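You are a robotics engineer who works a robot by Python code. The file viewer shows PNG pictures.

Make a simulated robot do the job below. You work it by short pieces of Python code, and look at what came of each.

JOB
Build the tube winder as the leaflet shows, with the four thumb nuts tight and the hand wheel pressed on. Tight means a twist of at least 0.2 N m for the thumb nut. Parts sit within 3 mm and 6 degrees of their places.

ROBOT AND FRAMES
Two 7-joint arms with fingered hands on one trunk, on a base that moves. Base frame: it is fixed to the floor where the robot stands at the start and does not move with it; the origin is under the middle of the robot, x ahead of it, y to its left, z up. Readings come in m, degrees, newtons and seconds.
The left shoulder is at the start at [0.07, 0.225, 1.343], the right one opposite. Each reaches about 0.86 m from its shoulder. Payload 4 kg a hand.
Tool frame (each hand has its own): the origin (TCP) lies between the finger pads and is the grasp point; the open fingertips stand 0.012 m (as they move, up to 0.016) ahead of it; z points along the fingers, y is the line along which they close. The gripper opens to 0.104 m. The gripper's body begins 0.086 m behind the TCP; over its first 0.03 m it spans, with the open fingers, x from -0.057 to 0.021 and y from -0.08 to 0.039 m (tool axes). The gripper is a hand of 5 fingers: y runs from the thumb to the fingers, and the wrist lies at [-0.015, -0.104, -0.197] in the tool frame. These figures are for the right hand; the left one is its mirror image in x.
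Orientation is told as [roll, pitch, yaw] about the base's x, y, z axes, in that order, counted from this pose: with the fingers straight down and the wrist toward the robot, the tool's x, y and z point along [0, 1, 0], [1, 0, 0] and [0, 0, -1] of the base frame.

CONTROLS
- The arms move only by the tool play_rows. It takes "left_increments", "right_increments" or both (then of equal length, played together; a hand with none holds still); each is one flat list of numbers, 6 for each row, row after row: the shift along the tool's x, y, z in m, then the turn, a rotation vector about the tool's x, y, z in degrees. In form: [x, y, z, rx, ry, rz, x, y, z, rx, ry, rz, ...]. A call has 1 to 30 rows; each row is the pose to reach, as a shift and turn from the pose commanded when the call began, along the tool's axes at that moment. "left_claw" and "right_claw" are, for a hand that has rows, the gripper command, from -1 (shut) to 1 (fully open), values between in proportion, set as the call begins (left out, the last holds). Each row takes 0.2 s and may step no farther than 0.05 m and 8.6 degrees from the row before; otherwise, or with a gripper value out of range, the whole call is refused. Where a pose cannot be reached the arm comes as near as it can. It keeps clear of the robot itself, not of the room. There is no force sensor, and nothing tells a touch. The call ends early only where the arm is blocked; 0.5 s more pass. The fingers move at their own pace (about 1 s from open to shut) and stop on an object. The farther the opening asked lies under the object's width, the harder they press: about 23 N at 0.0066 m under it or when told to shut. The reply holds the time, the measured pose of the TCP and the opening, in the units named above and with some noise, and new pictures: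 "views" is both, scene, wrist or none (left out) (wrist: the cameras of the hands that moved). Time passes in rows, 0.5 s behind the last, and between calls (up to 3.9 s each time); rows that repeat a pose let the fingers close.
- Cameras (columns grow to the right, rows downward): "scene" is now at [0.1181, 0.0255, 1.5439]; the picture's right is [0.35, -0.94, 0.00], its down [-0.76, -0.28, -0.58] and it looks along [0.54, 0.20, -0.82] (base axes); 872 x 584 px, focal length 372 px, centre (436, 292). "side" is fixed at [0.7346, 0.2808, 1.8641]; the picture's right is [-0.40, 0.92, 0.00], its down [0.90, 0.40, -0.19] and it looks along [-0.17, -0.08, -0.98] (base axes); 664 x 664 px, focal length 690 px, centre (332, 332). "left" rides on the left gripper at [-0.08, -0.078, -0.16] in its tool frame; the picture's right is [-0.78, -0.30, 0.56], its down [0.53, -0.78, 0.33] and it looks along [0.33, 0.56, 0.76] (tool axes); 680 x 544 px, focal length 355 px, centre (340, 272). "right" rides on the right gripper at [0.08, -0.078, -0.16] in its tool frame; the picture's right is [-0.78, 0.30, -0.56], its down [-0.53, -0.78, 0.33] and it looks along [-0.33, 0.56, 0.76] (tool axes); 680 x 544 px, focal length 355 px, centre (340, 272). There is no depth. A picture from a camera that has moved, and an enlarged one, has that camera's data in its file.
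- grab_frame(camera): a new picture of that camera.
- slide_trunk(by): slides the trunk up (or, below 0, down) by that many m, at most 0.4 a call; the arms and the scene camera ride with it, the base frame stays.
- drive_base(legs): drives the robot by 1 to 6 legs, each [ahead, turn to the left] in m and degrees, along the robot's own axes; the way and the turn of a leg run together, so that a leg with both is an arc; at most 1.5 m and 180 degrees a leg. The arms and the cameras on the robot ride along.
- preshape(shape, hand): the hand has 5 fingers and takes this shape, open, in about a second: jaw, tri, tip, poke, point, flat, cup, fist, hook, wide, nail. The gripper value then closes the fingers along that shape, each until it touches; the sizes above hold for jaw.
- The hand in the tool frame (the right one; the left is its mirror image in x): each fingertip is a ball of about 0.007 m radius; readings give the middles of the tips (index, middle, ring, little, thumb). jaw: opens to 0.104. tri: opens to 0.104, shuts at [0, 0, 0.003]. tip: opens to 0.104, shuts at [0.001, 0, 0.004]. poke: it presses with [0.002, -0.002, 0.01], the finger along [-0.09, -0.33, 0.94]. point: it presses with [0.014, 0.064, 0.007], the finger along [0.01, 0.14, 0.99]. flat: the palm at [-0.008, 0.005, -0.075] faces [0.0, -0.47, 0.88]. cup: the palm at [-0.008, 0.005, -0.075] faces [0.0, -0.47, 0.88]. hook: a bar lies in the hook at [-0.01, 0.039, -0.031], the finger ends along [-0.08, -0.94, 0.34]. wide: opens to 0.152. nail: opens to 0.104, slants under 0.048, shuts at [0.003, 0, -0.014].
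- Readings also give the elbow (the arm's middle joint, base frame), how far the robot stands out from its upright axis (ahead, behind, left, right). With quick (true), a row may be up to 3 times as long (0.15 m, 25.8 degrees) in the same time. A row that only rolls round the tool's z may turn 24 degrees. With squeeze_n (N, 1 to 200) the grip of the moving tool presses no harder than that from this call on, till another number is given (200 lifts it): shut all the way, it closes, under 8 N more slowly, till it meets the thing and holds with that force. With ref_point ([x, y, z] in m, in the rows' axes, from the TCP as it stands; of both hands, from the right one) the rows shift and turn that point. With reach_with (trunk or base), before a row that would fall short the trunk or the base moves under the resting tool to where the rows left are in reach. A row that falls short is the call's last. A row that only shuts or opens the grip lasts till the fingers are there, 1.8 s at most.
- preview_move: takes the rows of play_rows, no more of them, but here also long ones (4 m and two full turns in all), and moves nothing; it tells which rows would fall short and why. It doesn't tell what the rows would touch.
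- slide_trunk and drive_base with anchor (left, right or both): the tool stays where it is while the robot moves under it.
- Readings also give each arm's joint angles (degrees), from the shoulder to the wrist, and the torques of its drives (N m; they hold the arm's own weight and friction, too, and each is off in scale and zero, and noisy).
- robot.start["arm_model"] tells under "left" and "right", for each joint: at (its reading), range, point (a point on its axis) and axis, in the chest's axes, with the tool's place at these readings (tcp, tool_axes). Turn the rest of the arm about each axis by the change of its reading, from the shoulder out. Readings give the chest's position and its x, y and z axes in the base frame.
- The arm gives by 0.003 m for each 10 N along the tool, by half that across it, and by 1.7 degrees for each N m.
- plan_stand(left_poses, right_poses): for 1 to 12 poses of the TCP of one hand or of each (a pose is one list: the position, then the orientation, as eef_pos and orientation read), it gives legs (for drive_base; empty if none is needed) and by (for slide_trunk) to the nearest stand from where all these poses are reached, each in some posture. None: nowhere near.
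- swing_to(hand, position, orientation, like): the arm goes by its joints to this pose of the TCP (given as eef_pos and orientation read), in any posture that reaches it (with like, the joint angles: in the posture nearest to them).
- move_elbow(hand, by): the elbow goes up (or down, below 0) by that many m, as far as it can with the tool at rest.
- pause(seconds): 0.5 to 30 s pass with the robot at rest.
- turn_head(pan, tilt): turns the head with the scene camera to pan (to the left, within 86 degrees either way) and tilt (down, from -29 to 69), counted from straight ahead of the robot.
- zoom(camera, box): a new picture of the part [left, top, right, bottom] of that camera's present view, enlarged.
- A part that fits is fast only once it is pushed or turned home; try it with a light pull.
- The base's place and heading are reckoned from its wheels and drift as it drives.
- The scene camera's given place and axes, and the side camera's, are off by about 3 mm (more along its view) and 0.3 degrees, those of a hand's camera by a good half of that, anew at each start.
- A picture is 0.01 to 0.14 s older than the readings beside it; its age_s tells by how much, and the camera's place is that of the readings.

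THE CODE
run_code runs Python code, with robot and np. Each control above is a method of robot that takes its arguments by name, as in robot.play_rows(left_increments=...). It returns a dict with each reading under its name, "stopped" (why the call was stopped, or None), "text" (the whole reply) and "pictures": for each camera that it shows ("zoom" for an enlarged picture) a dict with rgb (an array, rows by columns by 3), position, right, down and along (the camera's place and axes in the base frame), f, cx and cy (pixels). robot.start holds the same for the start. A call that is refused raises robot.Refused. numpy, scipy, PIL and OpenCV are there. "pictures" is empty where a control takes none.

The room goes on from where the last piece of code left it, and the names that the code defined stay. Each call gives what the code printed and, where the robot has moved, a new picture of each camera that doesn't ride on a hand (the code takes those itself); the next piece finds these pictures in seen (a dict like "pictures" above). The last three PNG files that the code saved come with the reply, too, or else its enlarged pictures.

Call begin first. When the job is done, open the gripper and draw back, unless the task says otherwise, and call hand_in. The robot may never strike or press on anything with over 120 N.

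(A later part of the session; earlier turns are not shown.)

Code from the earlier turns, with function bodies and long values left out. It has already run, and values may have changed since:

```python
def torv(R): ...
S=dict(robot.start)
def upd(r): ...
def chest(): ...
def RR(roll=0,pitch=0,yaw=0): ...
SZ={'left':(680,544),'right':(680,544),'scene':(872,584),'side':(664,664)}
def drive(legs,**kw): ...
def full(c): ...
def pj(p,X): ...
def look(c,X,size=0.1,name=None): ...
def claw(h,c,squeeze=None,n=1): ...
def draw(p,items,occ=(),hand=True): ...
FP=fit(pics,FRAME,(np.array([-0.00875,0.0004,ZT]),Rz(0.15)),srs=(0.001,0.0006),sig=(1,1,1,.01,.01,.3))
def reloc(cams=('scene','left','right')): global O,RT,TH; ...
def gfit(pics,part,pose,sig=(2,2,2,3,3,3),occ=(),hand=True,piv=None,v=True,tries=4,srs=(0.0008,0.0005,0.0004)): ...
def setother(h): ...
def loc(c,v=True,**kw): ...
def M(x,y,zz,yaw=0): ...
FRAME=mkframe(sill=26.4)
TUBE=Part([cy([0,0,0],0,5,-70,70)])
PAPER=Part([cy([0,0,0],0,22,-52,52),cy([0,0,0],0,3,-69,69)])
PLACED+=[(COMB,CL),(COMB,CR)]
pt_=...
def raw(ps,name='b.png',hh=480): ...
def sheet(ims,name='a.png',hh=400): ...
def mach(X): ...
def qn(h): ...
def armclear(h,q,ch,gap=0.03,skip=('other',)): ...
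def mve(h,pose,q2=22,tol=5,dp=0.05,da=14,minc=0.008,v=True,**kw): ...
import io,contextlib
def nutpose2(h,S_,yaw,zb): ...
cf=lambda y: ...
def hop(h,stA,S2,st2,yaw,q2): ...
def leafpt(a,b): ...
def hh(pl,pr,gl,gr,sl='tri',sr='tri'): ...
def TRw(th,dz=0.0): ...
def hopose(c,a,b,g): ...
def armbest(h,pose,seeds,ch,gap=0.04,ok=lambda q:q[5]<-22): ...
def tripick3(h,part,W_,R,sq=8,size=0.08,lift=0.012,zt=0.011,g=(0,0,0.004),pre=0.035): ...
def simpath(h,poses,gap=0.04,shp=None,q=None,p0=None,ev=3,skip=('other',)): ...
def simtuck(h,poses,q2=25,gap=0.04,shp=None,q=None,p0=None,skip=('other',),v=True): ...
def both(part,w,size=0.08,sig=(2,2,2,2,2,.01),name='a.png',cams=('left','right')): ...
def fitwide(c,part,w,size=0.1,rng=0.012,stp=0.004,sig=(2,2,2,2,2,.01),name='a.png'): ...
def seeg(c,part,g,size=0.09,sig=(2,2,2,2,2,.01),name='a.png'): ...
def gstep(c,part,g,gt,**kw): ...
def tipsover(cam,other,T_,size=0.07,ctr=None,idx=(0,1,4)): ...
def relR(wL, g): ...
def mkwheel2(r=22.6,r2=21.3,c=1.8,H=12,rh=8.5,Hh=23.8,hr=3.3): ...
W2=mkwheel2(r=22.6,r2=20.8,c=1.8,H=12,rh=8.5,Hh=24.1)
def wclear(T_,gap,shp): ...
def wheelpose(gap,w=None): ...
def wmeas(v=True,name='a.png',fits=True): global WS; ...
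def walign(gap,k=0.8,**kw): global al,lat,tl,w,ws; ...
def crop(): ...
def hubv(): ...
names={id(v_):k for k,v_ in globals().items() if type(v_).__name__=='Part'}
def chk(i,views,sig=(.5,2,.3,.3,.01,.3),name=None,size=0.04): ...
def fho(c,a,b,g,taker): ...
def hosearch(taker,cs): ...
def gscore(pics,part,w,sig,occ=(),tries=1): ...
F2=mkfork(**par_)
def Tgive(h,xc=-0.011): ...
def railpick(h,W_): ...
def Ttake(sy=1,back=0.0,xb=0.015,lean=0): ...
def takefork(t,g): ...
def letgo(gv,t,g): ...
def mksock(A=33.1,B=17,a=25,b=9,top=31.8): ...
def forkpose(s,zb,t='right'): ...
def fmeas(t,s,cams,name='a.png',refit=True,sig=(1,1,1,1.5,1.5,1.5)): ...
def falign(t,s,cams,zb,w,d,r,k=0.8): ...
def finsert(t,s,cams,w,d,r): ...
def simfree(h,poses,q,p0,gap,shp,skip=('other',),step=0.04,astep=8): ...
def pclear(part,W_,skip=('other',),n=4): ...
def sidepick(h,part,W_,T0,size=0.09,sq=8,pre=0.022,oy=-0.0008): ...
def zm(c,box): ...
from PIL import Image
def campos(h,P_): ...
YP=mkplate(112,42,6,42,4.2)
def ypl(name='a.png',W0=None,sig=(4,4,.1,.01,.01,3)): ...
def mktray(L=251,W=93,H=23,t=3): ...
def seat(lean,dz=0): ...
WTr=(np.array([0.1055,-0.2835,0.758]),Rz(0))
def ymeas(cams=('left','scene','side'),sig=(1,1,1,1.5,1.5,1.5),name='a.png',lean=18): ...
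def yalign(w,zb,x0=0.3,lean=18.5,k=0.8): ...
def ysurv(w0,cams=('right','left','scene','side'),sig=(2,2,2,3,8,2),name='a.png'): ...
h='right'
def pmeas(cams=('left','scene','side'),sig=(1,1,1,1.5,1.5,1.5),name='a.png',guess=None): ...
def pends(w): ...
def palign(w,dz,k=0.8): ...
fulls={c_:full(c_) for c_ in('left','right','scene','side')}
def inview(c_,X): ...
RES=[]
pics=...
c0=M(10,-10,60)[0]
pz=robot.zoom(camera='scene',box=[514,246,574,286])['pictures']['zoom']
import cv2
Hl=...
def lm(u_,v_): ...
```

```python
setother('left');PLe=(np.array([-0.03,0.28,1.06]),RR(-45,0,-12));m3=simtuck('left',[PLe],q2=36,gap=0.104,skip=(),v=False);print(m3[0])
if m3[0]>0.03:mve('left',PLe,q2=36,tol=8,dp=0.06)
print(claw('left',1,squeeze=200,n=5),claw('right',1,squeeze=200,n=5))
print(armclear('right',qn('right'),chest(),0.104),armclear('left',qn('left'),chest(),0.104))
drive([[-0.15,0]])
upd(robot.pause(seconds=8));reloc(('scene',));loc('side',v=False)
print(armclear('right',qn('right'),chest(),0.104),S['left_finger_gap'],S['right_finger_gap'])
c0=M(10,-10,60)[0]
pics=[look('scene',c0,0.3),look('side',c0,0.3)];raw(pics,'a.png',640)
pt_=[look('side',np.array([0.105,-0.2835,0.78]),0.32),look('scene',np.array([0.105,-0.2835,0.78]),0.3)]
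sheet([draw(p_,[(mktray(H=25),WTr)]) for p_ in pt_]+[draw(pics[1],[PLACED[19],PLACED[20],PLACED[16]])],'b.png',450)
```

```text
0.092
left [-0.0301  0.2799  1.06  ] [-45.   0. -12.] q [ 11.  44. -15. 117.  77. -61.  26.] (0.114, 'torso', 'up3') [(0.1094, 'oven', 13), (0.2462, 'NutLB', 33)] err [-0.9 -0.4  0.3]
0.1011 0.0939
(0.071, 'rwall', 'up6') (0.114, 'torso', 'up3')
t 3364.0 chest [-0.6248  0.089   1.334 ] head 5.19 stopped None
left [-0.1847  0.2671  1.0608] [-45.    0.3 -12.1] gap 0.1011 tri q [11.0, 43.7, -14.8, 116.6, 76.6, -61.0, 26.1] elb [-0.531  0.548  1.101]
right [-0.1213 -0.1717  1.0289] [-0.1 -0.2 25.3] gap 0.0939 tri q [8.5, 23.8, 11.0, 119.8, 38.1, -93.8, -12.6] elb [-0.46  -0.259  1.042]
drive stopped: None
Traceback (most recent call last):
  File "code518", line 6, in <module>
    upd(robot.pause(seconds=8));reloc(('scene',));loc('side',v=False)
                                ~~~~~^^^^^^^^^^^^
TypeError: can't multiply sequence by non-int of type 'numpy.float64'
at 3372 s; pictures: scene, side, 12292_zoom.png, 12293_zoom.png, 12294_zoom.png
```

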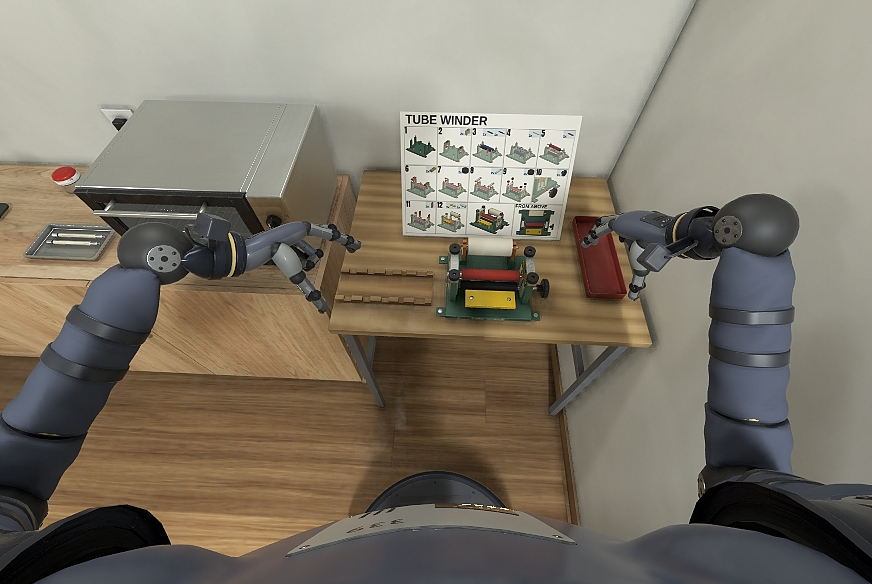

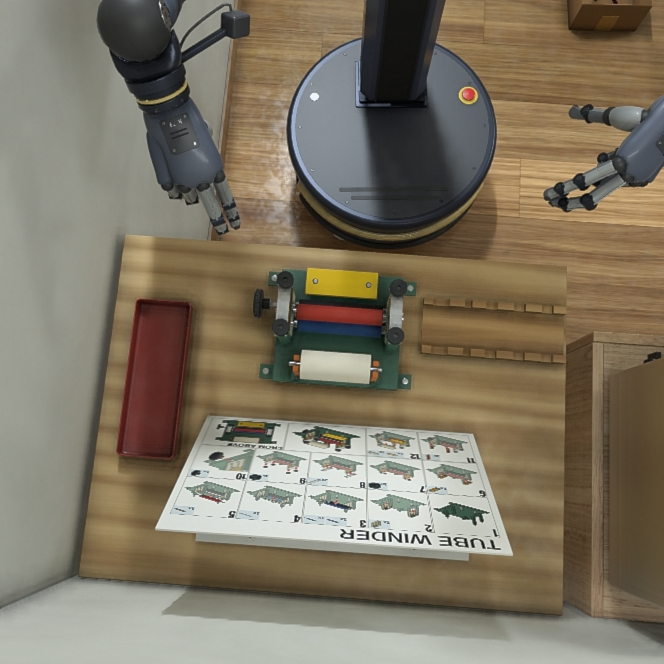

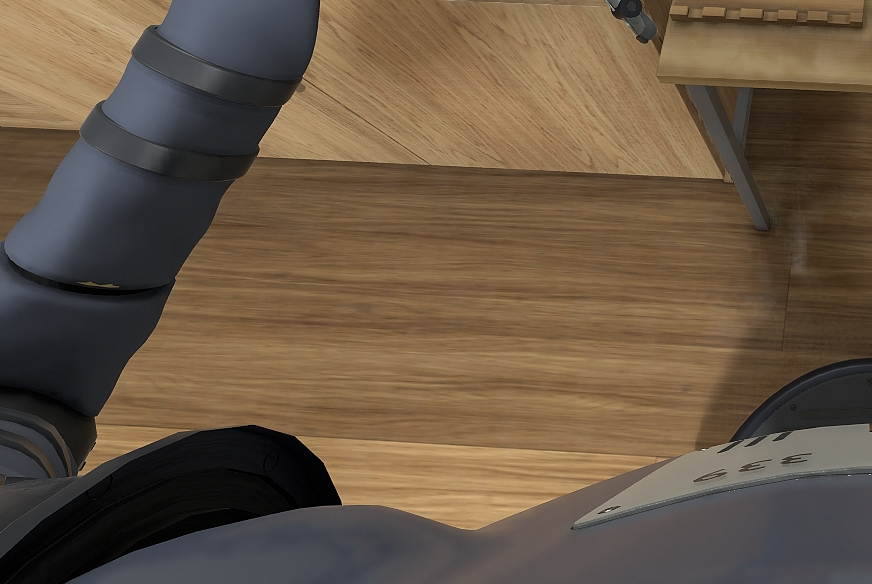

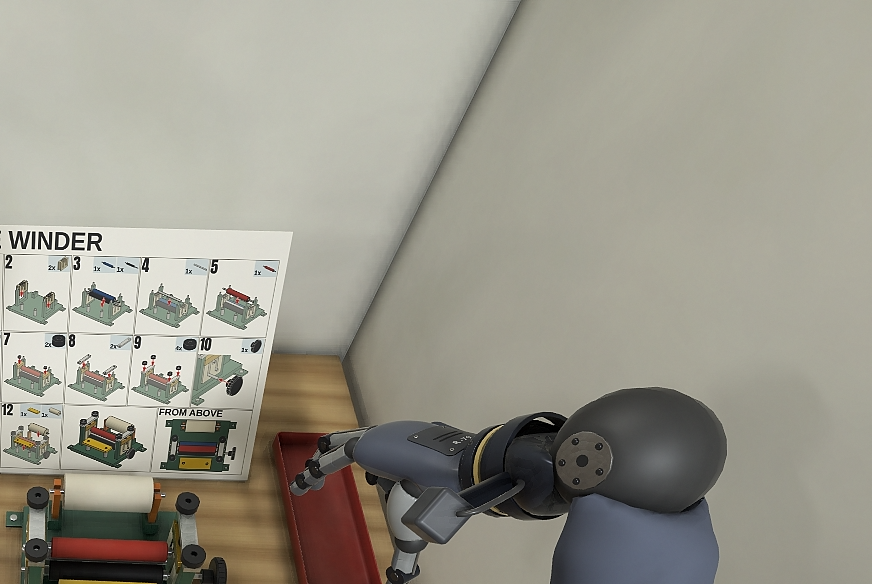

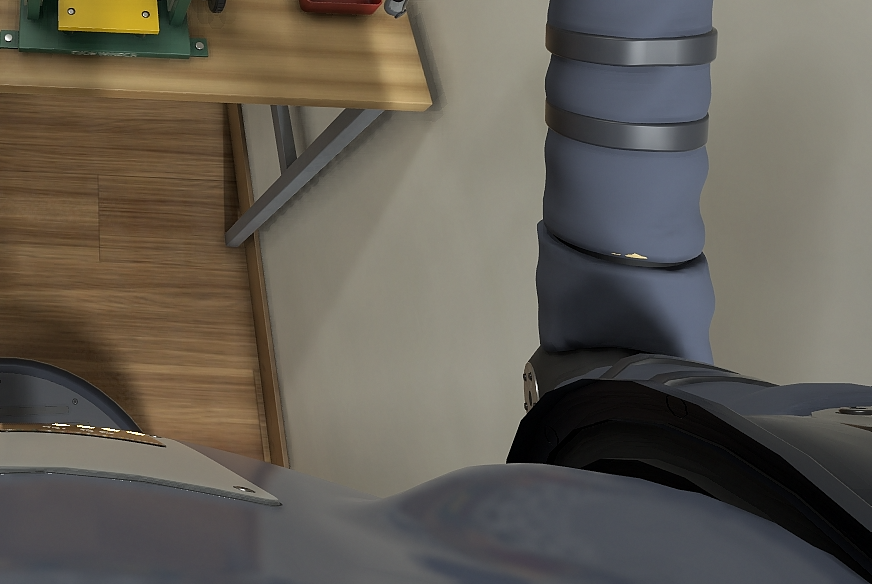

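```python
a_=robot.zoom(camera='scene',box=[415,222,570,326])['pictures']['zoom']['rgb'];Image.fromarray(a_).save('a.png')
b_=robot.zoom(camera='side',box=[240,240,430,430])['pictures']['zoom']['rgb'];Image.fromarray(b_).save('b.png')
try:
    p_=look('side',np.array([0.105,-0.2835,0.78]),0.32);p2=look('side',M(10,-10,60)[0],0.3)
    sheet([draw(p_,[(mktray(H=25),WTr)]),draw(p2,[PLACED[19],PLACED[20],PLACED[16]])],'c.png',520)
except Exception as e_:print('overlay failed',e_)
print(S['left_finger_gap'],S['right_finger_gap'])
```

```text
0.1011 0.0939
at 3375 s; pictures: a.png, b.png, c.png
```

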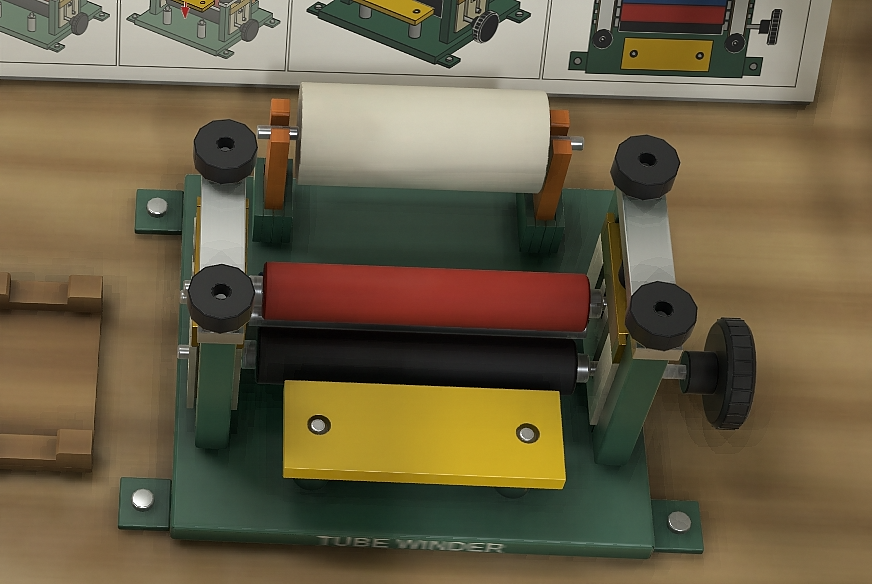

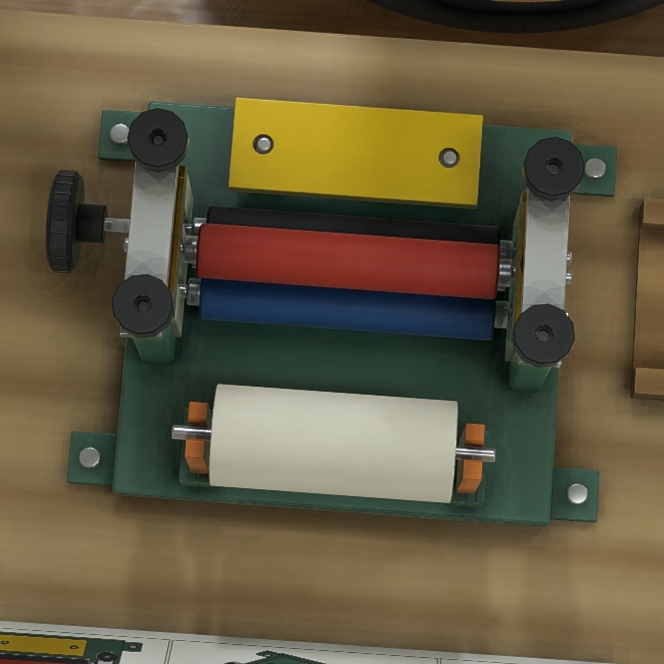

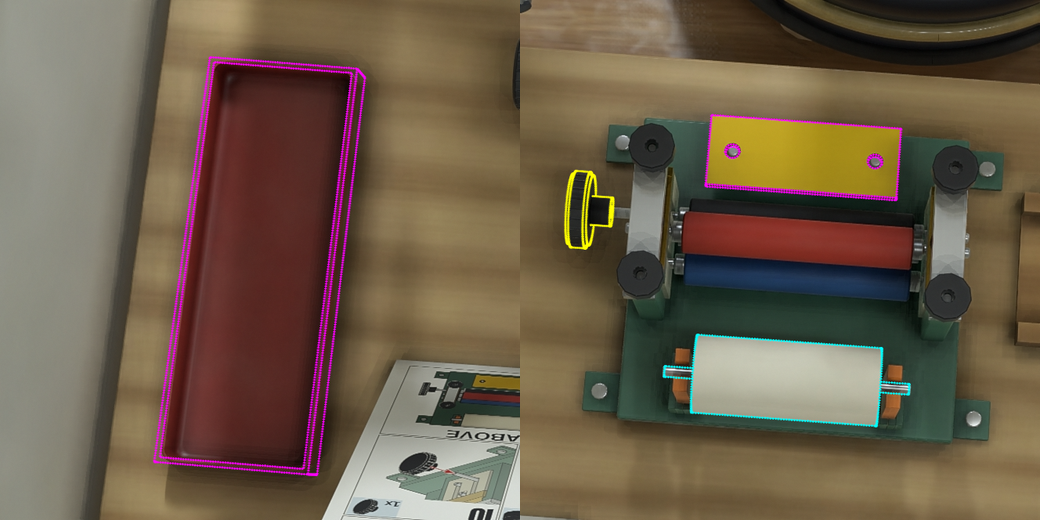

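Request:
hand_in()

```text
Handed in.
```

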